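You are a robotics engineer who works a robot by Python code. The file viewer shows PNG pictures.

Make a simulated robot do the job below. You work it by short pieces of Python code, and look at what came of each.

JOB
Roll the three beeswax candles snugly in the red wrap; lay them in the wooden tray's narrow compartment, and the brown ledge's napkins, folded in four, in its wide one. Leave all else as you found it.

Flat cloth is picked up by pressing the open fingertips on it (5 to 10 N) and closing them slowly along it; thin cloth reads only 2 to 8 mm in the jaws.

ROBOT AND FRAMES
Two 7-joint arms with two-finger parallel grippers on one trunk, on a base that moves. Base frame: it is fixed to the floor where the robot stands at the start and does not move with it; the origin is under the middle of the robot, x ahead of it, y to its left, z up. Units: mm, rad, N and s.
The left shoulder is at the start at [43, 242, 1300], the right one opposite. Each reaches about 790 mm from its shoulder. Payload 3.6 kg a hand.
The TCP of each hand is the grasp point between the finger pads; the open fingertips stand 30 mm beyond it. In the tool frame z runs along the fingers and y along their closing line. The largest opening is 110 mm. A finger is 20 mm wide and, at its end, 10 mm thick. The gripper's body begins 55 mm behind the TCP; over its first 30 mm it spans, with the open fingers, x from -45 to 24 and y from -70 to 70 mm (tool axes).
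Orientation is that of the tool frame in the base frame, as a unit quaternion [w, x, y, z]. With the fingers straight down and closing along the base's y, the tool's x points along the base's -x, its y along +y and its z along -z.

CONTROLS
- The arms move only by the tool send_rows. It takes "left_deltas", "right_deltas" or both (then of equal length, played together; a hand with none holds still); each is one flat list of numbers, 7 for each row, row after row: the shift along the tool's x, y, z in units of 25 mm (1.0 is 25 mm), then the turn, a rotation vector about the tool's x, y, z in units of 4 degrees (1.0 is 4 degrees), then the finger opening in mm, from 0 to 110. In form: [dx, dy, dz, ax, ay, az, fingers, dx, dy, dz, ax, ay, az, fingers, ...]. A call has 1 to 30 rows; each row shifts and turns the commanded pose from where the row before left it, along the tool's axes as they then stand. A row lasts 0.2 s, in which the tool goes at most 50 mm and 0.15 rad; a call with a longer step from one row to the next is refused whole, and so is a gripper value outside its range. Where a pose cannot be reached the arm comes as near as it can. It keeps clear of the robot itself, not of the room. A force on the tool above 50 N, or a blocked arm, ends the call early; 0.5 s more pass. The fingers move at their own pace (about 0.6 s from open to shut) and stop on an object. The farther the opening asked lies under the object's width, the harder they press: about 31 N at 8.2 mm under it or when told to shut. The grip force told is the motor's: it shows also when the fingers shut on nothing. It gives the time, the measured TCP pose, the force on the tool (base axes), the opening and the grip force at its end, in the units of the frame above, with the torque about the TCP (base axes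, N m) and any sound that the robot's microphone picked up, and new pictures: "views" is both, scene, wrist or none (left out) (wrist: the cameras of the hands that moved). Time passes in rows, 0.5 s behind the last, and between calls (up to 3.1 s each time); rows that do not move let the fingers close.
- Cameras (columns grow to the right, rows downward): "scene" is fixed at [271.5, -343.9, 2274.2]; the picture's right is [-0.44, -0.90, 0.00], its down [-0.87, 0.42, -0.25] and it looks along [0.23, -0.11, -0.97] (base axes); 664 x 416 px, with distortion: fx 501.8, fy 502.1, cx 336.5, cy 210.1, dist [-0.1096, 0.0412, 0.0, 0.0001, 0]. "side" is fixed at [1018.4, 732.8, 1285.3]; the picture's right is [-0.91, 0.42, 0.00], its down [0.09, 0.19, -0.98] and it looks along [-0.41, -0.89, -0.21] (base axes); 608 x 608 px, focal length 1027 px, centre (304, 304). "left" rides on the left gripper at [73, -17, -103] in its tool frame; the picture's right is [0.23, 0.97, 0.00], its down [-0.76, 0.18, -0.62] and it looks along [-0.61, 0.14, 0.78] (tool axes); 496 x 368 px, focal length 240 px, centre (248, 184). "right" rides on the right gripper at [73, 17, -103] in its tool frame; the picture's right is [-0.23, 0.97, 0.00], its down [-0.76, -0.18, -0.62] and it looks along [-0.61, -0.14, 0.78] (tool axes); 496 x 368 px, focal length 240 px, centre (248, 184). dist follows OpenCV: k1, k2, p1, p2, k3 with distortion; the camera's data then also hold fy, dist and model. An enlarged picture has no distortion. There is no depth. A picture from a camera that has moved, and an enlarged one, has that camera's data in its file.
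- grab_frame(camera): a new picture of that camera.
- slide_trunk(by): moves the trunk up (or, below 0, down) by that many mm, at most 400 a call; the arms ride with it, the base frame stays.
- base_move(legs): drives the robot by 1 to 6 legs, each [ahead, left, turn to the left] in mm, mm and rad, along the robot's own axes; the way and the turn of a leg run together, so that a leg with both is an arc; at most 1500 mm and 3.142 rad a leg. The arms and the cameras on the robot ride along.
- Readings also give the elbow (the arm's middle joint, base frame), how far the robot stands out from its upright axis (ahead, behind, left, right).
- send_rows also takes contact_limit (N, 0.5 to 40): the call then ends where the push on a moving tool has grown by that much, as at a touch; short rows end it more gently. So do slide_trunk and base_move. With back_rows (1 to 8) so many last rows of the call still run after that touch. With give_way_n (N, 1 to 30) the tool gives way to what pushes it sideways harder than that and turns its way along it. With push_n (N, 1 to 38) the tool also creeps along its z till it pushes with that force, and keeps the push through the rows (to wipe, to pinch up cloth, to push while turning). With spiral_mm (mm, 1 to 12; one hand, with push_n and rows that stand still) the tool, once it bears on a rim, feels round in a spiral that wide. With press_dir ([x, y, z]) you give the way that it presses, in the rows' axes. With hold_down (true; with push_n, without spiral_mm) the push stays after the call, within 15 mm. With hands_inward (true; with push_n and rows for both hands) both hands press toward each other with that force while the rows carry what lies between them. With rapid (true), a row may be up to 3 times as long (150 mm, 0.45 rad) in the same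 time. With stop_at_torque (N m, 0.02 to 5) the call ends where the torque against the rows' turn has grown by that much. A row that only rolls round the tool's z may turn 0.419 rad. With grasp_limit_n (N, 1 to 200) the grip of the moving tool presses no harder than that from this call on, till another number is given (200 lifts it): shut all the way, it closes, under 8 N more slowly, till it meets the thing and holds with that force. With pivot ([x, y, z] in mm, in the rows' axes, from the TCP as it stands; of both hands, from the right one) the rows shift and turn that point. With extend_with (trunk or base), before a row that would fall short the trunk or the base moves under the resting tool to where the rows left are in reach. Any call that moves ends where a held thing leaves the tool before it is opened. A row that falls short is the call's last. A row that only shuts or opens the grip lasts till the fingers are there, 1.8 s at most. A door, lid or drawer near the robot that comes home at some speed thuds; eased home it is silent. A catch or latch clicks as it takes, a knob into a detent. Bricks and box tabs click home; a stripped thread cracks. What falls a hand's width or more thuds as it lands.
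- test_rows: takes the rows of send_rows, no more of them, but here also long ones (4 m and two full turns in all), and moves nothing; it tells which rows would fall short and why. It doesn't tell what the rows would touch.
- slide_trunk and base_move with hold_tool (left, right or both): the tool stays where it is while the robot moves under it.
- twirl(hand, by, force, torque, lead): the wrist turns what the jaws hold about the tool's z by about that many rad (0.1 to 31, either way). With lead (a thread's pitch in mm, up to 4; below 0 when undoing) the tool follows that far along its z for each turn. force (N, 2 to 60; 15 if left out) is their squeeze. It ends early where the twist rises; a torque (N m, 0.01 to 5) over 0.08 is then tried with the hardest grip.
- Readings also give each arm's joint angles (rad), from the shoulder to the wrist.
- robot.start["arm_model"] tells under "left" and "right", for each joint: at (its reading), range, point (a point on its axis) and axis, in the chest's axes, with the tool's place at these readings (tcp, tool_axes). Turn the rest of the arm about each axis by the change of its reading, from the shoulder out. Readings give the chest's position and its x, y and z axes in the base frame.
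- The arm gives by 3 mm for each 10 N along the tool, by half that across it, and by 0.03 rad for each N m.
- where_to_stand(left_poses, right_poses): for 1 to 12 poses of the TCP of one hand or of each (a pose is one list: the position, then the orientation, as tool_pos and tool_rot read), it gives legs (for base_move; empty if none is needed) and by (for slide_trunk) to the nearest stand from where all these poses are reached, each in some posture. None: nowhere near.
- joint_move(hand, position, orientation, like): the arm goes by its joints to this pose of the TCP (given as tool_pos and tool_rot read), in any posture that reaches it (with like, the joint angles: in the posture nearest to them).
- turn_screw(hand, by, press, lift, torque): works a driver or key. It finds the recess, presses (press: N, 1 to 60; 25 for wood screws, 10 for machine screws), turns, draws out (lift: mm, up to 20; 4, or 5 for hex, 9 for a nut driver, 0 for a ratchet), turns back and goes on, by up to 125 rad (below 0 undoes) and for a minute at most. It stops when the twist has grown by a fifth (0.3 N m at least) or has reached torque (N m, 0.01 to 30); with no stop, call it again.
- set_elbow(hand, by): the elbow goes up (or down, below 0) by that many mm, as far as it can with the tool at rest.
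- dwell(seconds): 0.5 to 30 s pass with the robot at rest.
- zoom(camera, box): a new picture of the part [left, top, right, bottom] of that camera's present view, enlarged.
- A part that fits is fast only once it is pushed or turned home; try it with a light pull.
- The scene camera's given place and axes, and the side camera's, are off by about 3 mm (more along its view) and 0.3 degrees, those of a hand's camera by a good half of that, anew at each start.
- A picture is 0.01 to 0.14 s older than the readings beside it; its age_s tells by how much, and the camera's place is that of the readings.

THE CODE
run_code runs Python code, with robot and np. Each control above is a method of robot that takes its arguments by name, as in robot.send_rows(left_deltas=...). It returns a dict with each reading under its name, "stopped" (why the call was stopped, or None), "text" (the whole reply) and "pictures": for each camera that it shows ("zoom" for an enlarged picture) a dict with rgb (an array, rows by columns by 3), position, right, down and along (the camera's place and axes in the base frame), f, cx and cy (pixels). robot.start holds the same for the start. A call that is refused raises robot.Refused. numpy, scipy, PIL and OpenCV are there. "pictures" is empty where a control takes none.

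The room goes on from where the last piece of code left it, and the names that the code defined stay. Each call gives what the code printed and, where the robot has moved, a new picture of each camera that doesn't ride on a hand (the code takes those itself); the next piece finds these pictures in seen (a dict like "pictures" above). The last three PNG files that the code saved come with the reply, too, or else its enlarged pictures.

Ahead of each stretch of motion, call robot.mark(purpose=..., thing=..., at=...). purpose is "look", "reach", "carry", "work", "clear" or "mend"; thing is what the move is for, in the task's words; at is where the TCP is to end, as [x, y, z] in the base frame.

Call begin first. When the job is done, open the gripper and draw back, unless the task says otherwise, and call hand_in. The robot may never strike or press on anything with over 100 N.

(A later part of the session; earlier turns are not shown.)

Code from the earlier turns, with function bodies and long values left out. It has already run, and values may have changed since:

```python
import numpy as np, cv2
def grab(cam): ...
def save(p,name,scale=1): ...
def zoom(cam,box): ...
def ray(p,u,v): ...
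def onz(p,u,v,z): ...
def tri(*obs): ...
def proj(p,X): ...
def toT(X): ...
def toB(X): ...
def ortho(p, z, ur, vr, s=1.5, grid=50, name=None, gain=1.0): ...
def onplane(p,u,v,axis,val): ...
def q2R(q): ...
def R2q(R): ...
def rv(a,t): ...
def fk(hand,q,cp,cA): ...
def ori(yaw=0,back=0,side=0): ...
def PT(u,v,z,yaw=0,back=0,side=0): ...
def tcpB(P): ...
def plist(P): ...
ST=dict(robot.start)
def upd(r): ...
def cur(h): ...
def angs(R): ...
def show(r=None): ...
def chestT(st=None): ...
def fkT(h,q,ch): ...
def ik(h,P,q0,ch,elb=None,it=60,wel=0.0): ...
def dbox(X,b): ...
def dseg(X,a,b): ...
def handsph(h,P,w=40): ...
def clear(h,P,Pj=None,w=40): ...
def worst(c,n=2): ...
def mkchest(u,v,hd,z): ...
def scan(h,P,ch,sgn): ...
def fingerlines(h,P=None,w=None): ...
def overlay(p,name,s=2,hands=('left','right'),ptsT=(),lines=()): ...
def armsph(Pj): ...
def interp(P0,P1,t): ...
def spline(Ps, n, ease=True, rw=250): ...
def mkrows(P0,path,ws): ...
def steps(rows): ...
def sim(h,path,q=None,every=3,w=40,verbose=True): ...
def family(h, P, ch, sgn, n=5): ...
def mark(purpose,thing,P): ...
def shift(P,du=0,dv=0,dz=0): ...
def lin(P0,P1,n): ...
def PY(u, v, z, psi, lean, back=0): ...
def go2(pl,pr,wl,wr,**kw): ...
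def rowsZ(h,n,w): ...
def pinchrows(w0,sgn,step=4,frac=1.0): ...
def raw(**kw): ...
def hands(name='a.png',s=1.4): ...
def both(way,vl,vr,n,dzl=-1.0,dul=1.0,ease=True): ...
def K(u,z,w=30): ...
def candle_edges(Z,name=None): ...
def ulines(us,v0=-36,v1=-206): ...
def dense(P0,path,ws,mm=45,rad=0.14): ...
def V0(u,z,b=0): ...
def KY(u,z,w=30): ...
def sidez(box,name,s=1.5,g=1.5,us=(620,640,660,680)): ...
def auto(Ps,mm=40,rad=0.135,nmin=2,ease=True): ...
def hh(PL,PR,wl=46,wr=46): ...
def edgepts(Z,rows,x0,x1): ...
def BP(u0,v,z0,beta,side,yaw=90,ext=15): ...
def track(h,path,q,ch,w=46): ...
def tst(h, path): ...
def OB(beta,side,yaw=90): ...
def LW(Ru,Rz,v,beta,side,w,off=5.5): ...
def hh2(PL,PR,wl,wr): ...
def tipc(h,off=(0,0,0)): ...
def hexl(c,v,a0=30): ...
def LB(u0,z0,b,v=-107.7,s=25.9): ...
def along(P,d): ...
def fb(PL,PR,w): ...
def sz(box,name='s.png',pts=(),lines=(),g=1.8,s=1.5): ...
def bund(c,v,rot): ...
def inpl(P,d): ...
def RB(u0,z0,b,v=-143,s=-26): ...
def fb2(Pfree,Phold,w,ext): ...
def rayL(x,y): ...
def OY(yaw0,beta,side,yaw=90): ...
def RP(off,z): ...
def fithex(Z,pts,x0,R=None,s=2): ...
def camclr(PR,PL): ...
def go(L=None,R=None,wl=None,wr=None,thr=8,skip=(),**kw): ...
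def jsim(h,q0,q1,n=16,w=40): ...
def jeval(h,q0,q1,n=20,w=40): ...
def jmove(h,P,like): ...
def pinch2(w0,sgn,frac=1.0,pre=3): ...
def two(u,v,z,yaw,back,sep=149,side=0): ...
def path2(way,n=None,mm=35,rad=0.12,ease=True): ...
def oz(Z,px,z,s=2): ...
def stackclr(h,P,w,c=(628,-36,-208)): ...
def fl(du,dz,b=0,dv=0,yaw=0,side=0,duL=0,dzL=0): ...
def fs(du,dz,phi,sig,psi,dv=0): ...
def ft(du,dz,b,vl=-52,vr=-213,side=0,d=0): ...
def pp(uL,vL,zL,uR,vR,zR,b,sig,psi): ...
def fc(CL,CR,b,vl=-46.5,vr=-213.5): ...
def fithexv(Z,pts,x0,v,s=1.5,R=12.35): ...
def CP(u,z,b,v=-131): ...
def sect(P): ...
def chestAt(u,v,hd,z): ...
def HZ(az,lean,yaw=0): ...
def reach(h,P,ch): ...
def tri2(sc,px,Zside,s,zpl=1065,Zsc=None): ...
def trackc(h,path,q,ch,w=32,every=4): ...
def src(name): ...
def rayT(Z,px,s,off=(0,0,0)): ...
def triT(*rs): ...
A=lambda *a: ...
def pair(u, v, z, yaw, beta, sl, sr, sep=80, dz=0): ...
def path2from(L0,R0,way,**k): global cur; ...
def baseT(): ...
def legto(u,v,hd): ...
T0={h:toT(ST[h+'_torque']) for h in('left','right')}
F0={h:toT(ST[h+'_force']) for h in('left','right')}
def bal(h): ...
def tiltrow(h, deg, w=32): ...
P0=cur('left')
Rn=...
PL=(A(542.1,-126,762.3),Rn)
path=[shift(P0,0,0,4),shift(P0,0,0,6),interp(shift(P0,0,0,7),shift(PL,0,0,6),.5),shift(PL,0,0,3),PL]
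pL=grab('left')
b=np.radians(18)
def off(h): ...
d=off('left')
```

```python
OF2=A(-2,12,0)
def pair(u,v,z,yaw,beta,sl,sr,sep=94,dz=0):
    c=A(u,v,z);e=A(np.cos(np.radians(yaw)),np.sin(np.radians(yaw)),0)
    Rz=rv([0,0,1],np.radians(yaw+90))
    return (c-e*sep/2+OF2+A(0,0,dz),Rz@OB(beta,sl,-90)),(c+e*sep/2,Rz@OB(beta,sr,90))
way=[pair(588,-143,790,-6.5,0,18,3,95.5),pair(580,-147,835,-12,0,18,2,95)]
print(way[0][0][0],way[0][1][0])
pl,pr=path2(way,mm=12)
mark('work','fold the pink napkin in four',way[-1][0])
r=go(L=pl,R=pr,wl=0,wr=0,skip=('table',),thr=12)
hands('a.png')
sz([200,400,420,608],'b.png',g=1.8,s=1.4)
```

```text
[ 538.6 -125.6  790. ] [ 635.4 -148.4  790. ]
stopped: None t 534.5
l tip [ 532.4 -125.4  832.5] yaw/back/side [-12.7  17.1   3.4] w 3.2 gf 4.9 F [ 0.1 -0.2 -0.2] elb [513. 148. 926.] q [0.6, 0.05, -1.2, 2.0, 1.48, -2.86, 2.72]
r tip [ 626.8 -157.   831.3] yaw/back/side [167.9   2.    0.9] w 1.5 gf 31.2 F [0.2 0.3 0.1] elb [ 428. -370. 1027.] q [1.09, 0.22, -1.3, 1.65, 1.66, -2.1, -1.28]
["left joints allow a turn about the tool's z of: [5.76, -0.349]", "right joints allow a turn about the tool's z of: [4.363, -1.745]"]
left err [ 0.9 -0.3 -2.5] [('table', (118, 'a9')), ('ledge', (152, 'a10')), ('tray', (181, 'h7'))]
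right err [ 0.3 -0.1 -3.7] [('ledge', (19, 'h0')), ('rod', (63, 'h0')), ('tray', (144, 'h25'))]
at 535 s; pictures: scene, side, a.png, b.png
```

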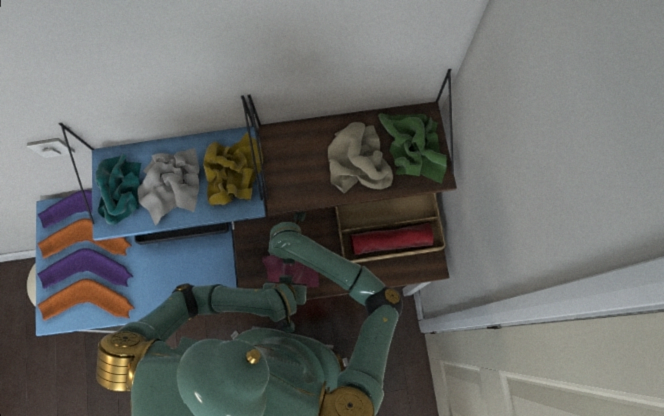

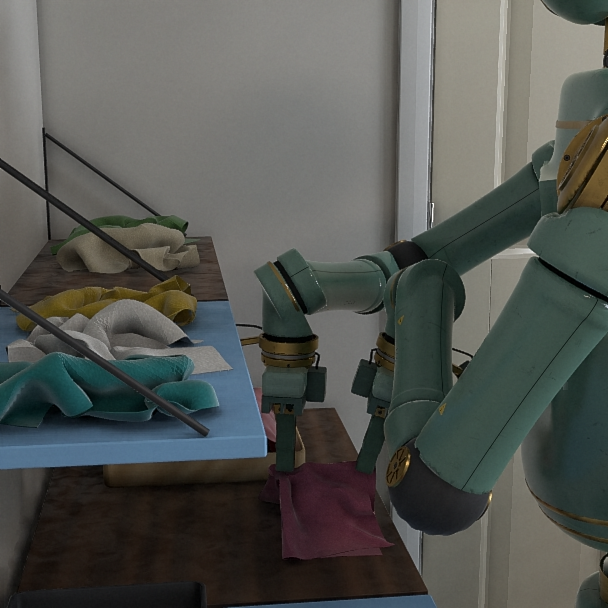

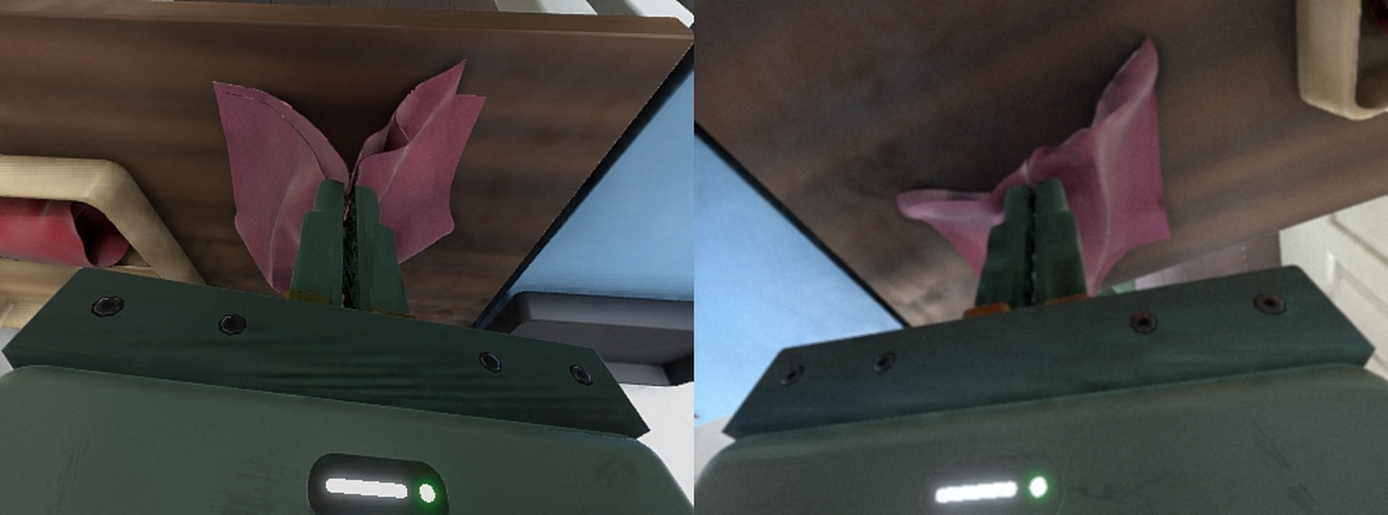

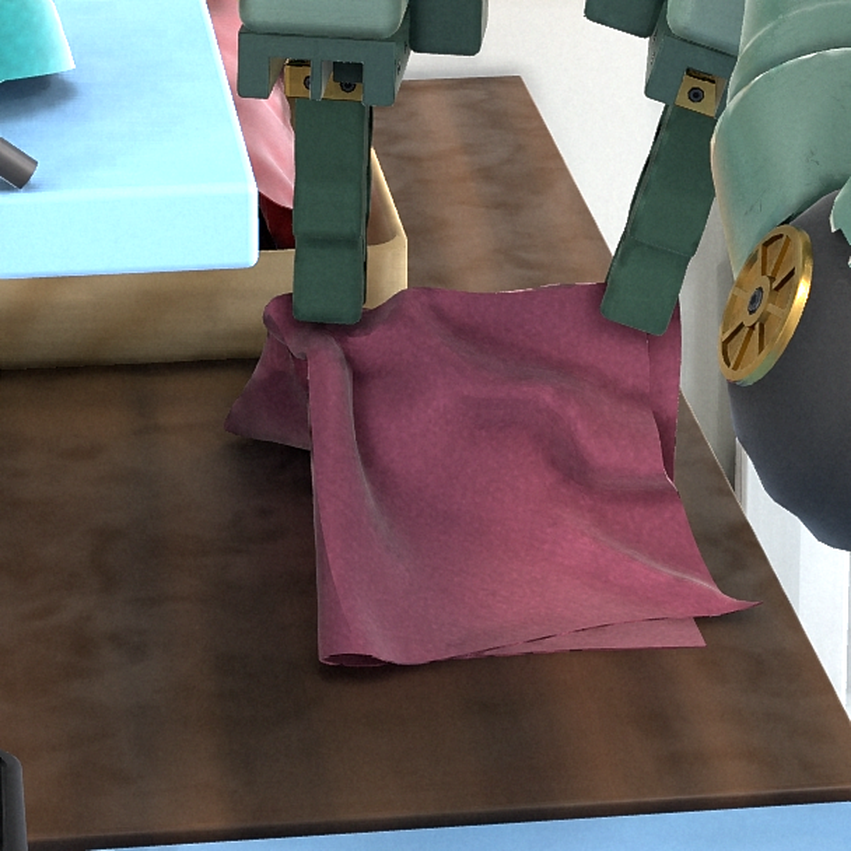

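```python
wayP=[pair(580,-165,872,-35,0,18,1,94),pair(582,-205,905,-65,4,20,0,93),pair(600,-270,922,-87,20,22,0,92),
      pair(660,-345,918,-90,48,26,1,92),pair(735,-383,890,-90,64,28,3,92),pair(785,-387,872,-90,68,28,3,92)]
pl,pr=path2(wayP,mm=28);print(len(pl))
q1=sim('left',pl,every=3,w=3);q2=sim('right',pr,every=3,w=3)
print(min(hh(shift(a,*(-OF2)),b,3,3)[0] for a,b in zip(pl,pr)))
if len(pl)<=30: print(robot.test_rows(left_deltas=mkrows(cur('left'),pl,0),right_deltas=mkrows(cur('right'),pr,0))['text'])
```

```text
27
0 [ 533. -125.  838.] e0 elb [518. 149. 928.] [0.62, 0.06, -1.2, 2.02, 1.49, -2.86, 2.68] [('table', (120, 'a9')), ('ledge', (148, 'a10'))]
3 [ 536. -126.  859.] e0 elb [531. 154. 934.] [0.65, 0.09, -1.18, 2.1, 1.55, -2.85, 2.5] [('table', (126, 'a9')), ('ledge', (134, 'a10'))]
6 [ 543. -128.  881.] e0 elb [538. 158. 937.] [0.67, 0.1, -1.12, 2.16, 1.57, -2.81, 2.19] [('ledge', (125, 'a11')), ('table', (129, 'a9'))]
9 [ 556. -144.  900.] e0 elb [537. 148. 939.] [0.67, 0.07, -1.02, 2.14, 1.54, -2.74, 1.74] [('ledge', (97, 'h23')), ('table', (131, 'a9'))]
12 [ 576. -179.  917.] e0 elb [540. 125. 948.] [0.71, 0.0, -1.01, 2.05, 1.34, -2.59, 1.24] [('ledge', (77, 'h23')), ('rod', (121, 'h23'))]
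15 [ 608. -230.  922.] e0 elb [565. 107. 974.] [0.85, -0.02, -1.14, 1.9, 1.0, -2.23, 0.81] [('ledge', (63, 'h25')), ('rod', (118, 'h25'))]
18 [ 650. -281.  919.] e0 elb [ 587.   88. 1005.] [1.0, -0.04, -1.37, 1.68, 0.63, -1.89, 0.67] [('ledge', (50, 'h25')), ('rod', (135, 'h25'))]
21 [ 706. -317.  901.] e0 elb [ 595.   67. 1029.] [1.11, -0.09, -1.55, 1.38, 0.36, -1.57, 0.64] [('ledge', (37, 'h25')), ('roll', (87, 'h7'))]
24 [ 757. -328.  881.] e0 elb [ 593.   54. 1040.] [1.16, -0.14, -1.66, 1.13, 0.19, -1.34, 0.67] [('ledge', (44, 'h24')), ('roll', (52, 'h7'))]
26 [ 783. -329.  872.] e0 elb [ 591.   46. 1043.] [1.17, -0.16, -1.7, 0.99, 0.12, -1.22, 0.69] [('roll', (42, 'h7')), ('tray', (44, 'h7'))]
left min [('ledge', (37, 'h25', 20)), ('roll', (42, 'h7', 26)), ('tray', (44, 'h7', 26)), ('table', (84, 'h9', 26))]
0 [ 626. -161.  837.] e0 elb [ 429. -374. 1031.] [1.1, 0.24, -1.3, 1.66, 1.68, -2.11, -1.23] [('ledge', (20, 'h0')), ('rod', (65, 'h0'))]
3 [ 622. -178.  859.] e0 elb [ 428. -392. 1047.] [1.16, 0.29, -1.3, 1.72, 1.78, -2.14, -1.0] [('ledge', (9, 'h3')), ('rod', (76, 'h0'))]
6 [ 615. -203.  881.] e0 elb [ 420. -419. 1065.] [1.21, 0.38, -1.3, 1.79, 1.86, -2.13, -0.74] [('ledge', (12, 'h3')), ('rod', (84, 'h10'))]
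9 [ 603. -236.  900.] e0 elb [ 397. -452. 1081.] [1.24, 0.52, -1.28, 1.9, 1.89, -2.09, -0.47] [('ledge', (29, 'h10')), ('rod', (111, 'h8'))]
12 [ 602. -281.  917.] e0 elb [ 350. -488. 1083.] [1.19, 0.7, -1.18, 2.04, 1.74, -1.96, -0.32] [('ledge', (44, 'h9')), ('frame', (80, 'a9'))]
15 [ 608. -334.  922.] e0 elb [ 283. -513. 1074.] [1.01, 0.89, -1.04, 2.17, 1.4, -1.69, -0.34] [('ledge', (65, 'h9')), ('wallR', (67, 'a9'))]
18 [ 652. -385.  919.] e0 elb [ 239. -514. 1058.] [0.8, 0.97, -0.92, 2.1, 0.95, -1.2, -0.56] [('ledge', (57, 'h7')), ('wallR', (66, 'a9'))]
21 [ 708. -421.  901.] e0 elb [ 244. -497. 1029.] [0.7, 0.88, -0.87, 1.86, 0.6, -0.8, -0.67] [('ledge', (38, 'h7')), ('roll', (80, 'h23'))]
24 [ 759. -432.  881.] e0 elb [ 275. -469. 1002.] [0.7, 0.72, -0.85, 1.6, 0.39, -0.55, -0.74] [('ledge', (43, 'h8')), ('roll', (46, 'h23'))]
26 [ 785. -433.  872.] e0 elb [ 297. -455.  995.] [0.74, 0.64, -0.85, 1.45, 0.33, -0.45, -0.78] [('roll', (35, 'h23')), ('tray', (45, 'h23'))]
right min [('ledge', (5, 'h3', 4)), ('roll', (35, 'h23', 26)), ('tray', (45, 'h23', 26)), ('wallR', (64, 'a9', 16))]
28
every row is in reach
at 535 s; pictures: scene, side
```

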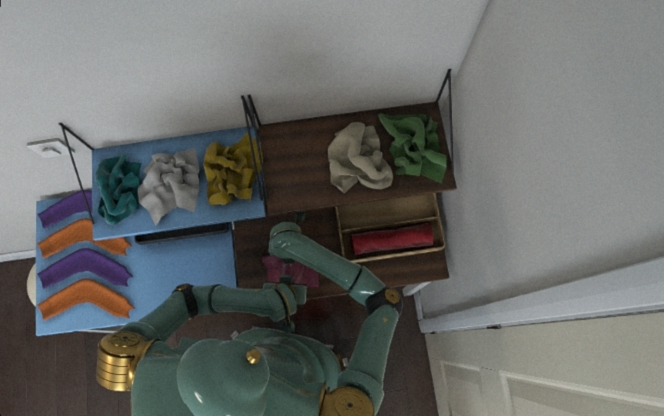

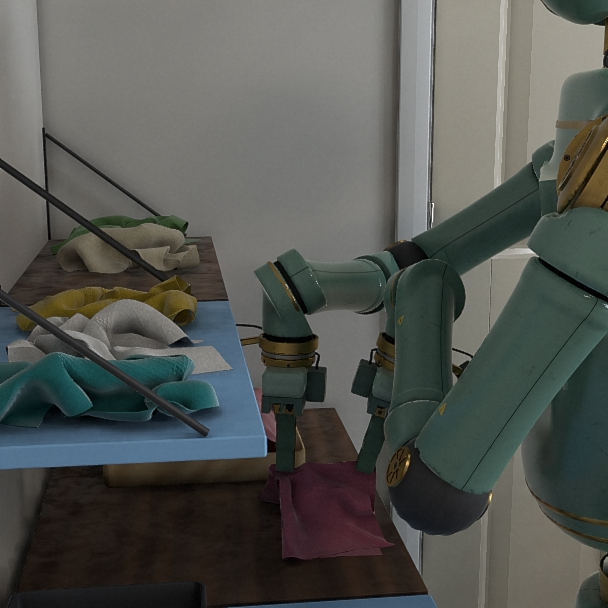

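```python
wayP=[pair(570,-168,856,-36,0,18,0,94),pair(568,-203,893,-66,4,20,0,93),pair(592,-262,922,-87,18,22,0,92),
      pair(640,-325,922,-90,40,25,1,92)]
pl,pr=path2(wayP,mm=26);print(len(pl))
q1=sim('left',pl,every=30,w=3);q2=sim('right',pr,every=30,w=3)
mark('carry','folded pink napkin to the wide compartment',pair(785,-387,872,-90,68,28,3,92)[1])
r=go(L=pl,R=pr,wl=0,wr=0,thr=17)
if r is not None:
    hands('a.png')
    sz([170,300,400,530],'b.png',g=1.8,s=1.4)
    ortho(zoom('scene',[290,185,455,305]),860,(520,760),(-560,-180),s=2.5,name='c.png',gain=1.4)
```

```text
19
0 [ 532. -125.  835.] e0 elb [516. 151. 927.] [0.61, 0.06, -1.21, 2.02, 1.45, -2.82, 2.64] [('table', (119, 'a9')), ('ledge', (150, 'a10'))]
18 [ 638. -267.  922.] e0 elb [ 595.   95. 1008.] [1.02, -0.01, -1.35, 1.76, 0.78, -1.96, 0.73] [('ledge', (46, 'a9')), ('rod', (128, 'h25'))]
left min [('ledge', (46, 'a9', 18)), ('rod', (116, 'h25', 13)), ('table', (119, 'a9', 0)), ('tray', (163, 'h7', 18))]
0 [ 624. -162.  834.] e0 elb [ 427. -375. 1030.] [1.1, 0.24, -1.3, 1.67, 1.68, -2.11, -1.23] [('ledge', (21, 'h0')), ('rod', (66, 'h0'))]
18 [ 640. -371.  922.] e0 elb [ 251. -515. 1064.] [0.86, 0.96, -0.95, 2.13, 1.08, -1.37, -0.48] [('ledge', (59, 'h7')), ('wallR', (65, 'a9'))]
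right min [('ledge', (21, 'h0', 0)), ('wallR', (65, 'a9', 16)), ('frame', (66, 'a9', 13)), ('rod', (66, 'h0', 0))]
stopped: None t 539.4
l tip [ 636.8 -266.3  922. ] yaw/back/side [-110.    35.9   31.7] w 3.0 gf 4.1 F [-0.  -0.9 -0.1] elb [ 607.   94. 1022.] q [1.09, 0.0, -1.42, 1.77, 0.82, -1.96, 0.81]
r tip [ 639.2 -371.8  921.2] yaw/back/side [89.  40.   1.4] w 1.5 gf 31.3 F [0.1 0.7 0.4] elb [ 251. -516. 1064.] q [0.87, 0.96, -0.96, 2.14, 1.07, -1.37, -0.48]
["left joints allow a turn about the tool's z of: [4.538, -1.92]", "right joints allow a turn about the tool's z of: [4.189, -2.618]"]
left err [-1.2  0.7  0. ] [('ledge', (32, 'a9')), ('rod', (129, 'h25')), ('tray', (163, 'h7'))]
right err [-0.8 -0.8 -0.8] [('ledge', (59, 'h7')), ('wallR', (64, 'a9')), ('frame', (85, 'a9'))]
at 540 s; pictures: scene, side, a.png, b.png, c.png
```

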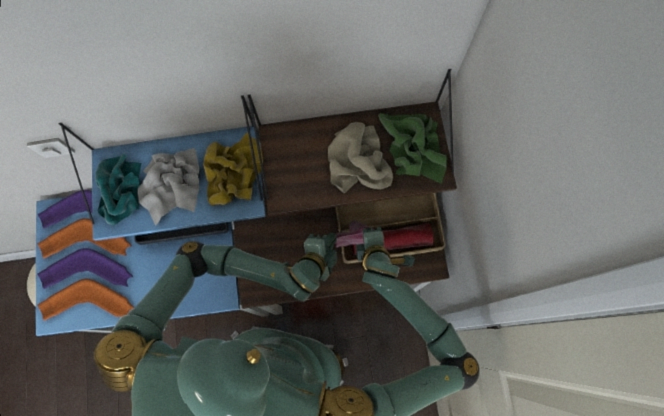

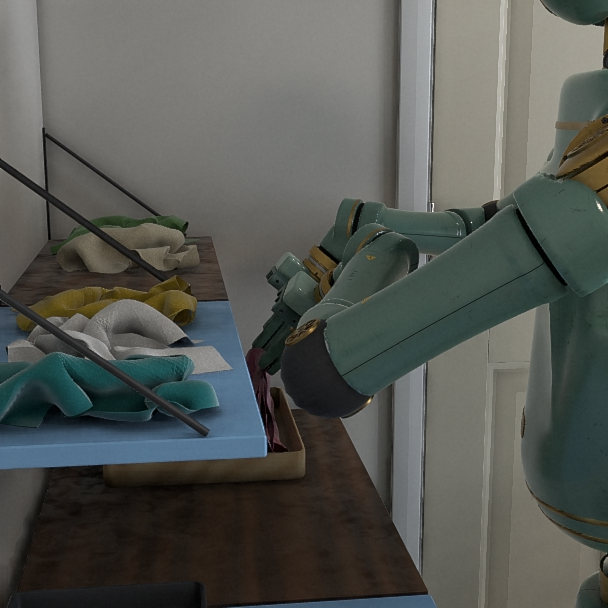

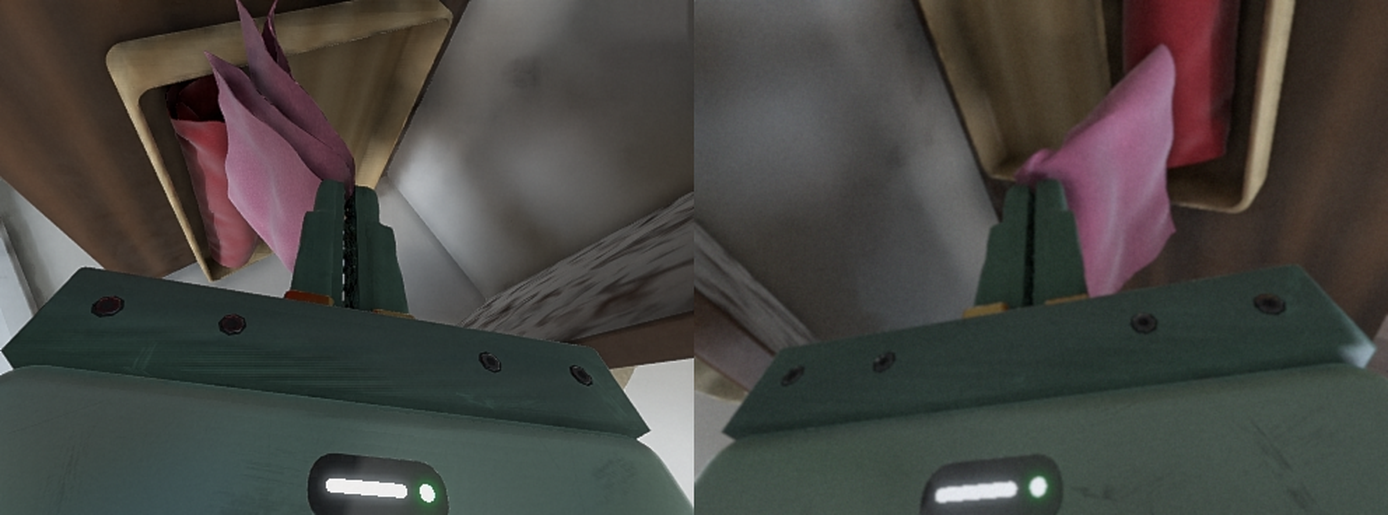

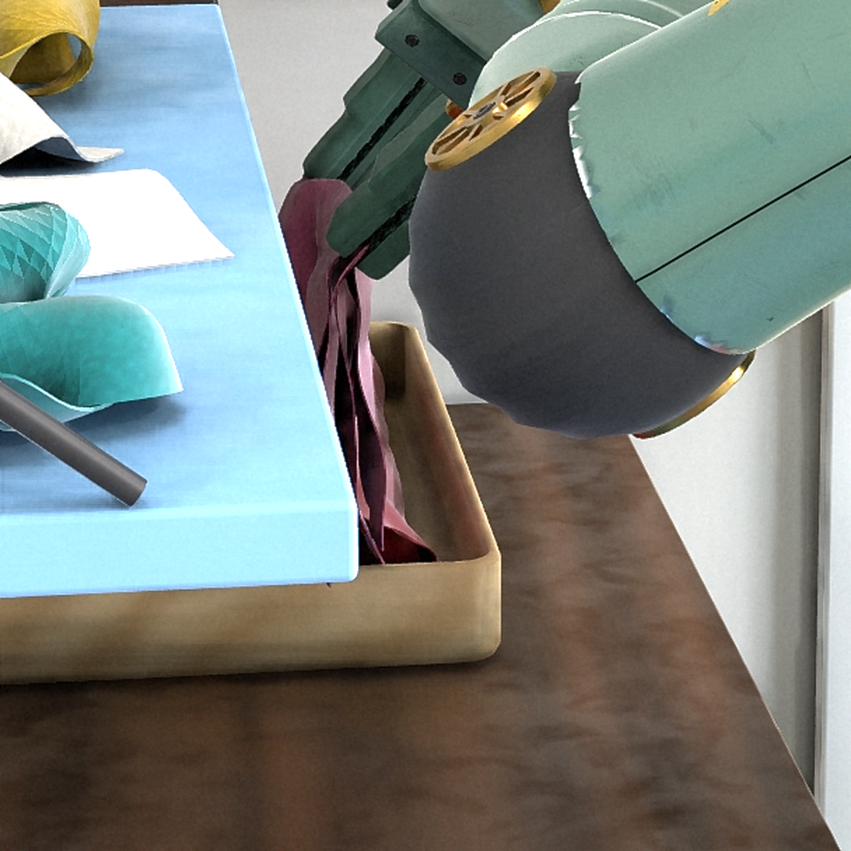

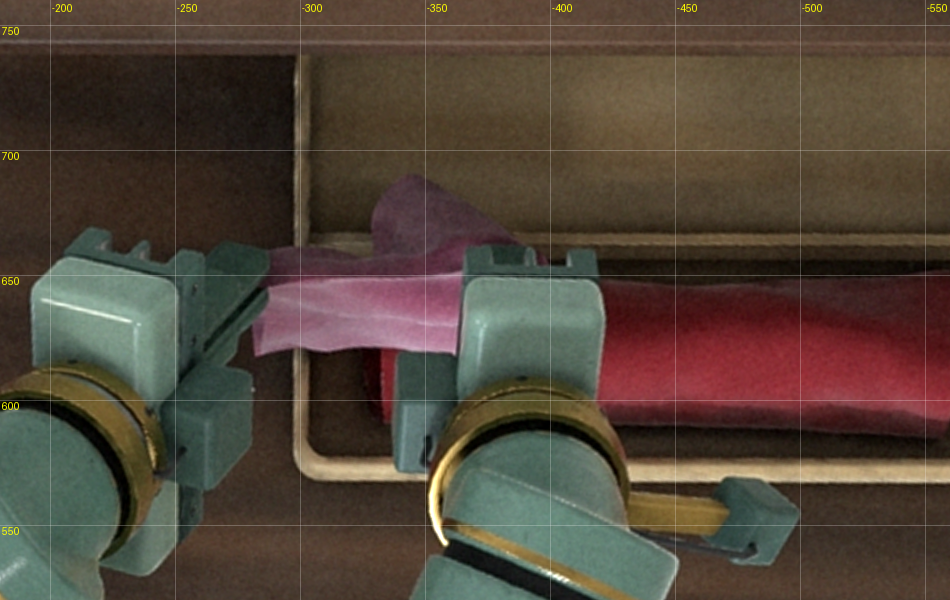

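```python
wayP=[pair(685,-365,914,-90,56,27,2,92),pair(740,-385,903,-90,67,28,3,92),pair(790,-388,893,-90,72,28,3,92)]
pl,pr=path2(wayP,mm=20);print(len(pl))
q1=sim('left',pl,every=30,w=3);q2=sim('right',pr,every=30,w=3)
r=go(L=pl,R=pr,wl=0,wr=0,thr=17)
if r is not None:
    a,b=grab('left')['rgb'],grab('right')['rgb']
    save(np.clip(np.hstack([a,b])*1.4,0,255).astype(np.uint8),'a.png',1.6)
    ortho(zoom('scene',[290,185,455,305]),780,(600,800),(-620,-260),s=2.5,name='c.png',gain=1.4)
```

```text
12
0 [ 642. -273.  921.] e0 elb [ 607.   90. 1025.] [1.1, -0.01, -1.44, 1.74, 0.78, -1.92, 0.79] [('ledge', (31, 'a9')), ('rod', (132, 'h25'))]
11 [ 788. -330.  893.] e0 elb [ 601.   42. 1062.] [1.26, -0.17, -1.81, 1.02, 0.18, -1.29, 0.78] [('ledge', (38, 'a10')), ('roll', (55, 'h7'))]
left min [('ledge', (31, 'a9', 0)), ('roll', (55, 'h7', 11)), ('tray', (58, 'h7', 11)), ('rod', (88, 'a13', 11))]
0 [ 644. -378.  921.] e0 elb [ 246. -516. 1062.] [0.85, 0.97, -0.95, 2.13, 1.03, -1.31, -0.5] [('ledge', (59, 'h7')), ('wallR', (64, 'a9'))]
11 [ 790. -434.  893.] e0 elb [ 295. -455.  993.] [0.73, 0.64, -0.82, 1.47, 0.24, -0.42, -0.73] [('ledge', (36, 'h10')), ('roll', (50, 'h23'))]
right min [('ledge', (33, 'h7', 6)), ('roll', (50, 'h23', 11)), ('tray', (59, 'h23', 11)), ('wallR', (64, 'a9', 0))]
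stopped: None t 542.8
l tip [ 787.8 -330.5  892.9] yaw/back/side [-145.2   57.    60. ] w 3.0 gf 4.0 F [ 0.1 -0.8  0.4] elb [ 601.   42. 1062.] q [1.26, -0.16, -1.82, 1.02, 0.18, -1.29, 0.78]
r tip [ 790.3 -433.7  892.5] yaw/back/side [81.1 71.5  9.4] w 1.5 gf 30.8 F [0.1 0.6 0.3] elb [ 296. -456.  994.] q [0.74, 0.64, -0.83, 1.48, 0.25, -0.42, -0.73]
["left joints allow a turn about the tool's z of: [4.189, -2.967]", "right joints allow a turn about the tool's z of: [3.84, -4.363]"]
left err [-0.2 -0.5 -0.1] [('ledge', (38, 'a10')), ('roll', (55, 'h7')), ('tray', (58, 'h7'))]
right err [ 0.3  0.3 -0.5] [('ledge', (36, 'h10')), ('roll', (50, 'h23')), ('tray', (59, 'h23'))]
at 544 s; pictures: scene, side, a.png, c.png
```

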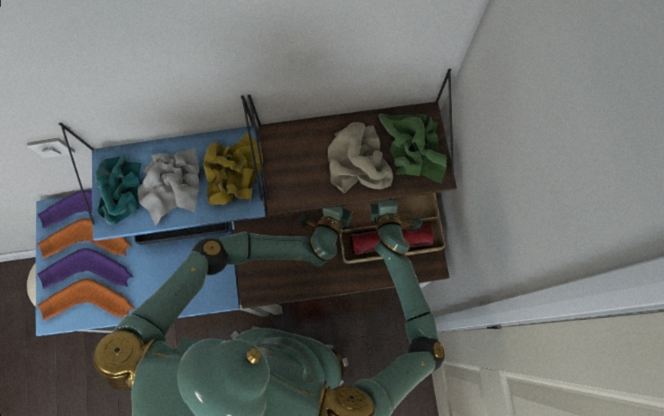

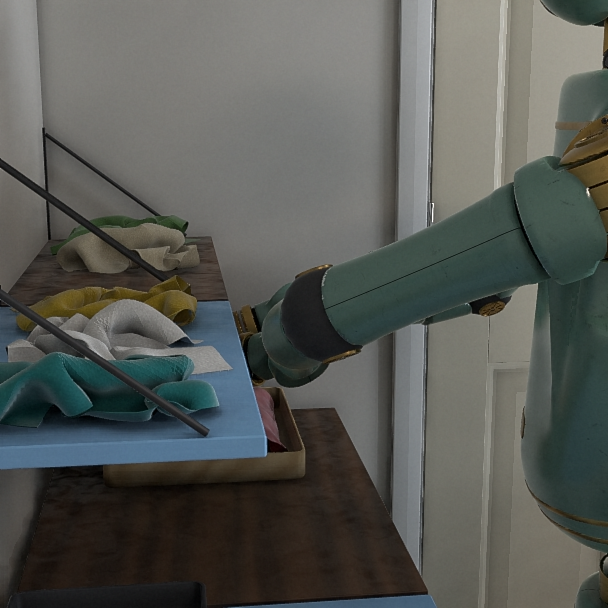

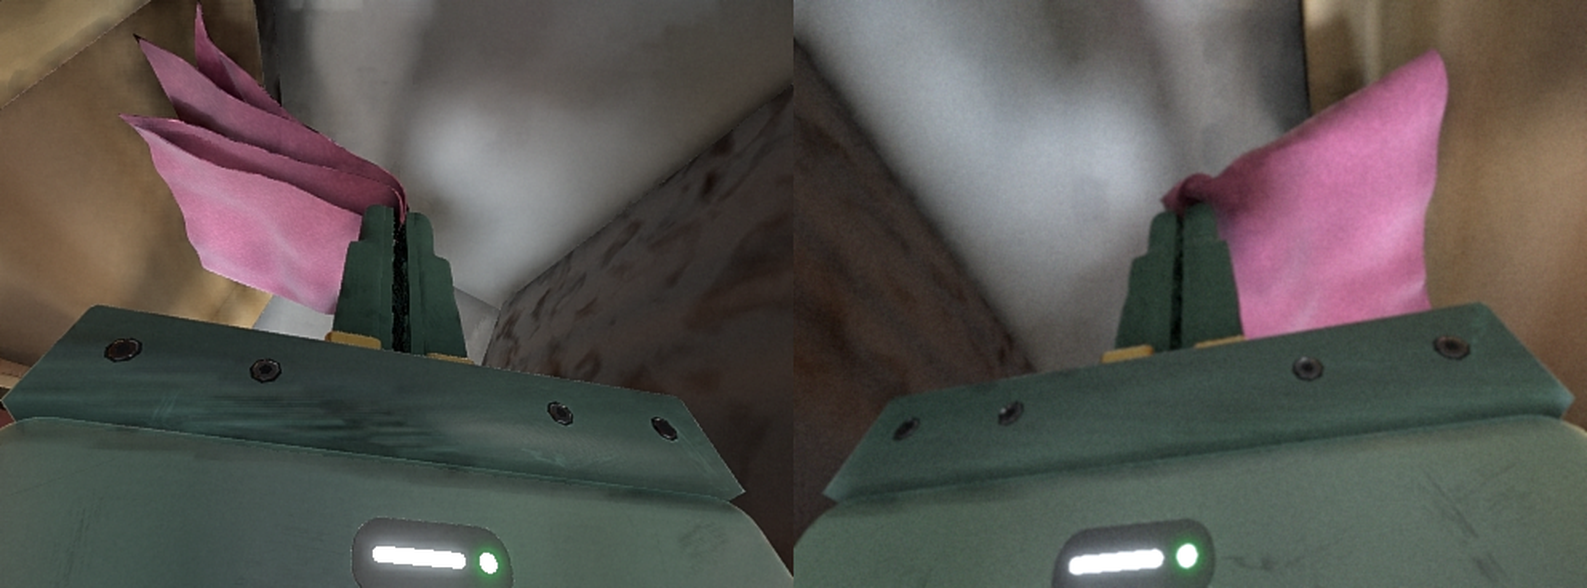

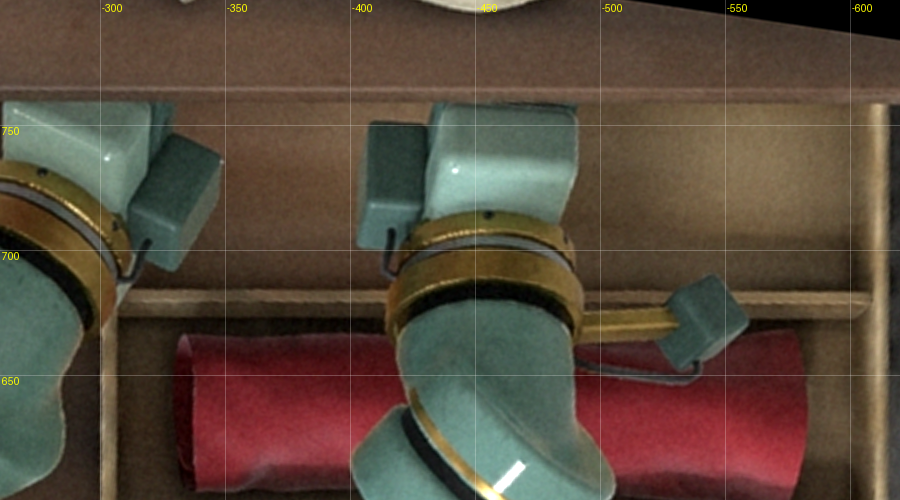

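```python
pL=grab('left');pR=grab('right')
def onv(p,px,s,v):
    o,d=rayT(p,px,s);return (o+d*(v-o[1])/d[1]).round()
def byl(p,px,s,X0,L):
    o,d=rayT(p,px,s);b=d@(o-X0);c=(o-X0)@(o-X0)-L*L;D=b*b-c
    return None if D<0 else (o+d*(-b+np.sqrt(D))).round()
print(toT(np.array(pL['position'])),toT(np.array(pR['position'])))
for px in((121,115),(136,37),(199,3)): print(onv(pL,px,1.6,-316),byl(pL,px,1.6,cur('left')[0],113))
print('near flank closed corner',onv(pR,(1440-794,52),1.6,-452),byl(pR,(1440-794,52),1.6,cur('right')[0],118))
print(triT(rayT(pL,(203,267),1.6,-OF2),rayT(pR,(1440-794,52),1.6)))
ortho(pL,766,(680,900),(-480,-270),s=3,grid=20,name='b.png',gain=1.6)
```

```text
[ 702.9 -203.2  902.4] [ 653.3 -500.5  919.6]
[ 770. -316.  794.] [ 778. -330.  780.]
[ 802. -316.  774.] [ 796. -308.  782.]
[ 833. -316.  778.] [ 823. -307.  788.]
near flank closed corner [ 865. -452.  706.] [ 792. -469.  780.]
(array([ 781.7, -469.8,  783.6]), [4.7, 4.7])
at 544 s; pictures: b.png
```

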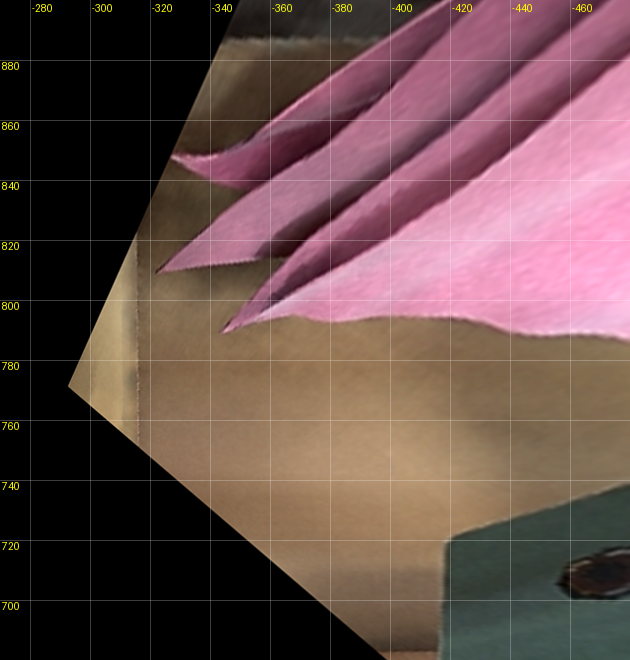

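```python
wayP=[pair(825,-392,892,-90,73,28,3,92),pair(843,-394,884,-90,72,28,3,92),pair(835,-394,873,-90,68,28,3,92),pair(812,-394,864,-90,62,28,3,92),pair(783,-394,845,-90,52,28,3,92)]
pl,pr=path2(wayP,mm=11);print(len(pl))
q1=sim('left',pl,every=5,w=3);q2=sim('right',pr,every=30,w=3)
mark('carry','folded pink napkin to the wide compartment',pair(722,-394,786,-90,27,28,3,92)[1])
r=go(L=pl,R=pr,wl=0,wr=0,thr=15)
if r is not None:
    a,b=grab('left')['rgb'],grab('right')['rgb']
    save(np.clip(np.hstack([a,b])*1.4,0,255).astype(np.uint8),'a.png',1.6)
```

```text
18
0 [ 793. -331.  893.] e0 elb [ 600.   40. 1063.] [1.26, -0.17, -1.82, 1.0, 0.18, -1.27, 0.78] [('ledge', (38, 'a10')), ('roll', (56, 'h7'))]
5 [ 830. -335.  891.] e0 elb [ 593.   26. 1070.] [1.28, -0.22, -1.86, 0.79, 0.14, -1.08, 0.76] [('ledge', (27, 'a13')), ('tray', (54, 'h9'))]
10 [ 817. -336.  867.] e0 elb [ 594.   28. 1068.] [1.28, -0.22, -1.82, 0.81, 0.27, -1.03, 0.69] [('ledge', (28, 'a13')), ('tray', (45, 'h9'))]
15 [ 787. -336.  850.] e0 elb [ 599.   36. 1067.] [1.27, -0.18, -1.77, 0.92, 0.43, -1.06, 0.63] [('ledge', (30, 'a13')), ('roll', (42, 'h7'))]
17 [ 781. -336.  845.] e0 elb [ 600.   37. 1066.] [1.27, -0.18, -1.76, 0.93, 0.46, -1.05, 0.62] [('ledge', (31, 'a13')), ('roll', (40, 'h7'))]
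left min [('ledge', (26, 'a13', 6)), ('roll', (40, 'h7', 17)), ('tray', (43, 'h9', 15)), ('rod', (68, 'a13', 6))]
0 [ 795. -434.  893.] e0 elb [ 300. -454.  994.] [0.75, 0.63, -0.83, 1.45, 0.25, -0.41, -0.74] [('ledge', (36, 'h10')), ('roll', (51, 'h25'))]
17 [ 783. -440.  845.] e0 elb [ 332. -478. 1045.] [1.03, 0.69, -1.2, 1.38, 0.75, -0.66, -0.8] [('roll', (38, 'h23')), ('ledge', (43, 'h0'))]
right min [('ledge', (36, 'h10', 0)), ('roll', (38, 'h23', 16)), ('tray', (46, 'h23', 8)), ('frame', (90, 'a9', 17))]
stopped: None t 548.3
l tip [ 782.  -335.4  845.2] yaw/back/side [-120.8   44.1   40.5] w 3.0 gf 4.2 F [-0.2 -0.5  0. ] elb [ 600.   38. 1066.] q [1.26, -0.18, -1.74, 0.93, 0.46, -1.06, 0.6]
r tip [ 782.9 -440.6  844.8] yaw/back/side [85.9 52.   5. ] w 1.5 gf 30.8 F [0.1 0.4 0.1] elb [ 332. -478. 1046.] q [1.02, 0.69, -1.2, 1.38, 0.74, -0.65, -0.79]
["left joints allow a turn about the tool's z of: [4.014, -2.967]", "right joints allow a turn about the tool's z of: [5.061, -3.84]"]
left err [1.  0.6 0.2] [('ledge', (31, 'a13')), ('roll', (41, 'h7')), ('tray', (43, 'h9'))]
right err [-0.1 -0.6 -0.2] [('roll', (37, 'h23')), ('ledge', (43, 'h0')), ('tray', (48, 'h23'))]
at 548 s; pictures: scene, side, a.png
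```

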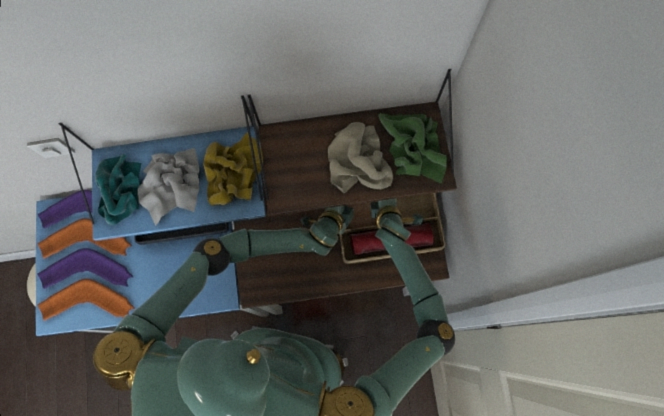

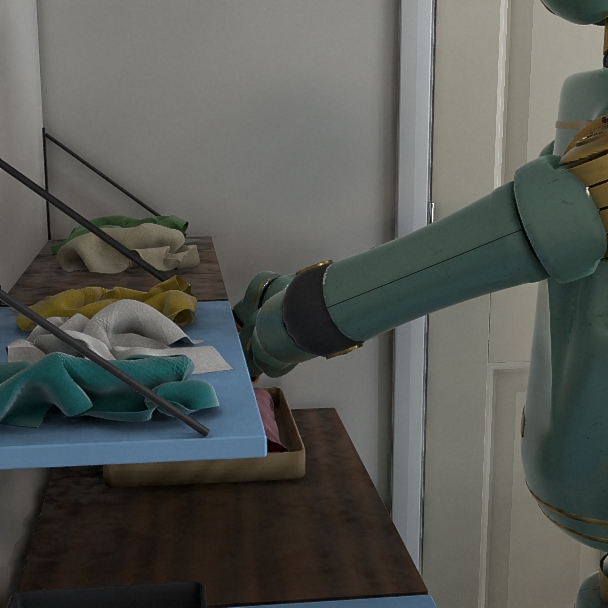

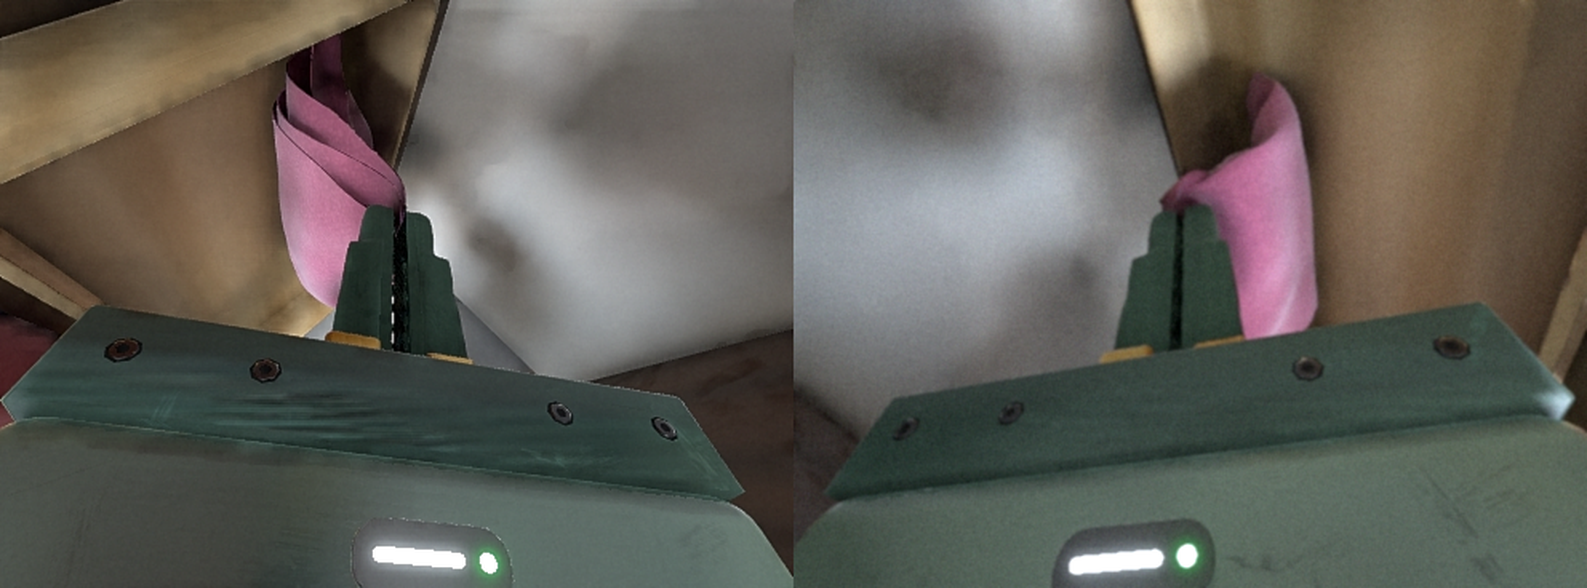

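```python
wayP=[pair(750,-394,813,-90,38,28,3,92),pair(723,-394,788,-90,27,28,3,92)]
pl,pr=path2(wayP,mm=11);print(len(pl))
q1=sim('left',pl,every=50,w=3);q2=sim('right',pr,every=30,w=3)
r=go(L=pl,R=pr,wl=0,wr=0,thr=14)
if r is not None:
    a,b=grab('left')['rgb'],grab('right')['rgb']
    save(np.clip(np.hstack([a,b])*1.4,0,255).astype(np.uint8),'a.png',1.6)
    ortho(zoom('scene',[290,185,455,305]),770,(600,800),(-620,-260),s=2.5,name='c.png',gain=1.4)
```

```text
9
0 [ 778. -336.  841.] e0 elb [ 599.   38. 1065.] [1.26, -0.18, -1.74, 0.93, 0.49, -1.05, 0.59] [('ledge', (31, 'a13')), ('roll', (39, 'h7'))]
8 [ 721. -336.  788.] e0 elb [ 593.   38. 1054.] [1.21, -0.18, -1.66, 0.89, 0.87, -0.94, 0.37] [('tray', (27, 'h9')), ('roll', (27, 'h7'))]
left min [('tray', (27, 'h9', 8)), ('roll', (27, 'h7', 8)), ('ledge', (31, 'a13', 0)), ('table', (66, 'h9', 8))]
0 [ 779. -440.  841.] e0 elb [ 333. -479. 1048.] [1.04, 0.69, -1.22, 1.38, 0.79, -0.68, -0.8] [('roll', (36, 'h23')), ('ledge', (42, 'h0'))]
8 [ 723. -440.  788.] e0 elb [ 350. -479. 1064.] [1.13, 0.67, -1.35, 1.32, 1.23, -1.05, -0.89] [('roll', (24, 'h23')), ('ledge', (30, 'h0'))]
right min [('roll', (24, 'h23', 8)), ('ledge', (30, 'h0', 7)), ('tray', (36, 'h23', 8)), ('table', (81, 'h23', 8))]
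stopped: None t 550.8
l tip [ 720.6 -335.9  787.5] yaw/back/side [-103.2   23.4   30.6] w 3.0 gf 3.8 F [-0.2 -0.1 -0.1] elb [ 594.   39. 1055.] q [1.22, -0.18, -1.67, 0.9, 0.88, -0.94, 0.38]
r tip [ 723.6 -439.2  787.7] yaw/back/side [88.5 27.   3. ] w 1.5 gf 31.1 F [0.4 0.2 0.3] elb [ 349. -479. 1063.] q [1.13, 0.67, -1.34, 1.32, 1.23, -1.05, -0.9]
["left joints allow a turn about the tool's z of: [3.665, -3.142]", "right joints allow a turn about the tool's z of: [4.887, -2.094]"]
left err [-0.4  0.1 -0.5] [('tray', (27, 'h9')), ('roll', (27, 'h7')), ('ledge', (33, 'a13'))]
right err [ 0.6  0.8 -0.3] [('roll', (24, 'h23')), ('ledge', (29, 'h0')), ('tray', (36, 'h23'))]
at 551 s; pictures: scene, side, a.png, c.png
```

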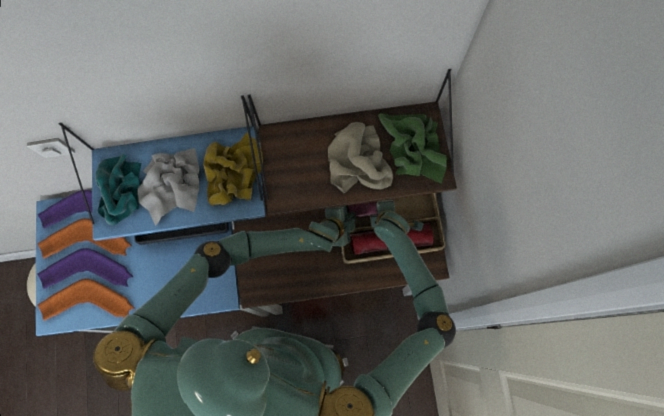

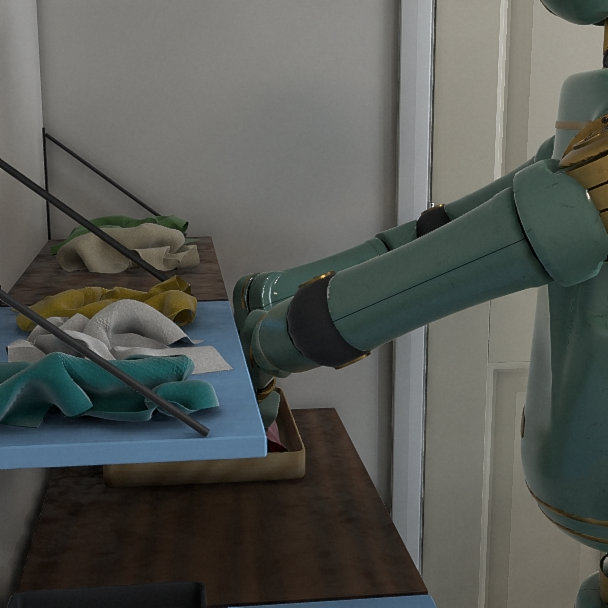

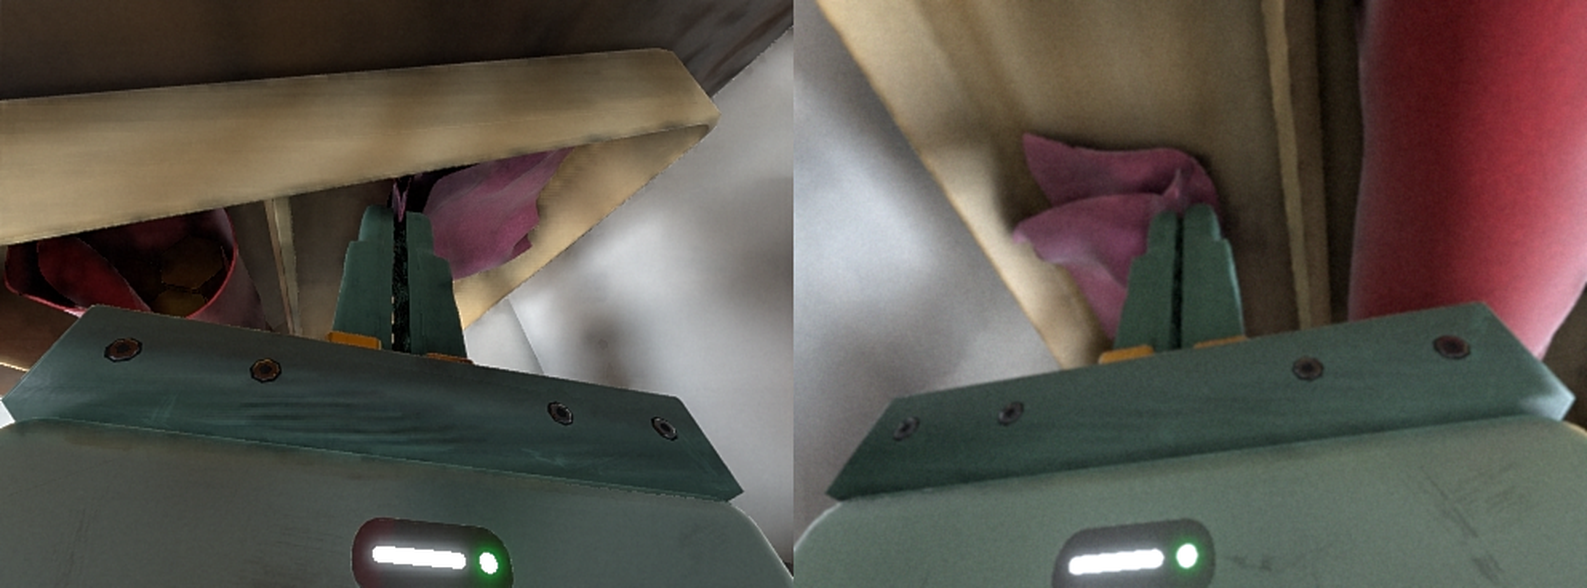

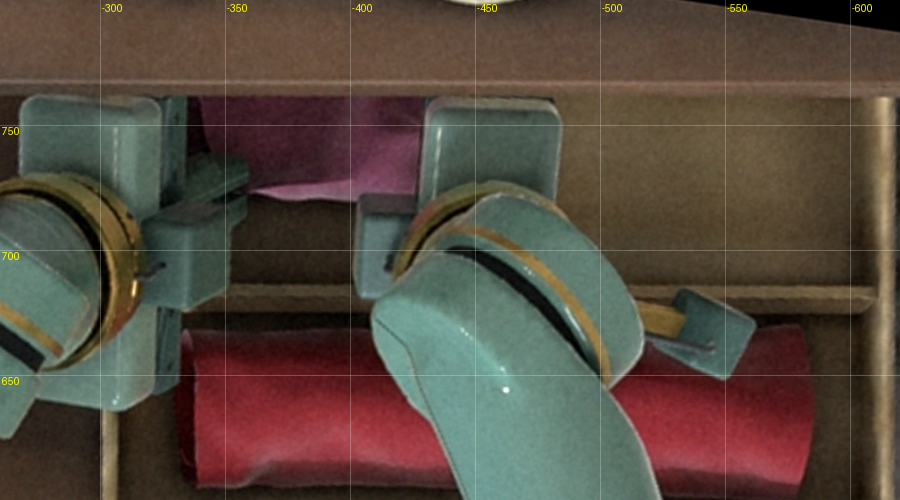

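```python
pL=grab('left');pR=grab('right')
ortho(pR,770,(680,880),(-520,-300),s=4,grid=20,name='b.png',gain=1.7)
ZR=zoom('right',[110,55,310,225]);ZR['rgb']=np.clip(ZR['rgb']*1.7,0,255).astype(np.uint8);overlay(ZR,'a.png',2,hands=())
ZL=zoom('left',[220,60,400,200]);ZL['rgb']=np.clip(ZL['rgb']*1.7,0,255).astype(np.uint8);overlay(ZL,'c.png',2,hands=())
print(toT(np.array(pL['position'])),toT(np.array(pR['position'])))
```

```text
[ 667.6 -209.   854.7] [ 645.  -506.3  901.9]
at 551 s; pictures: b.png, a.png, c.png
```

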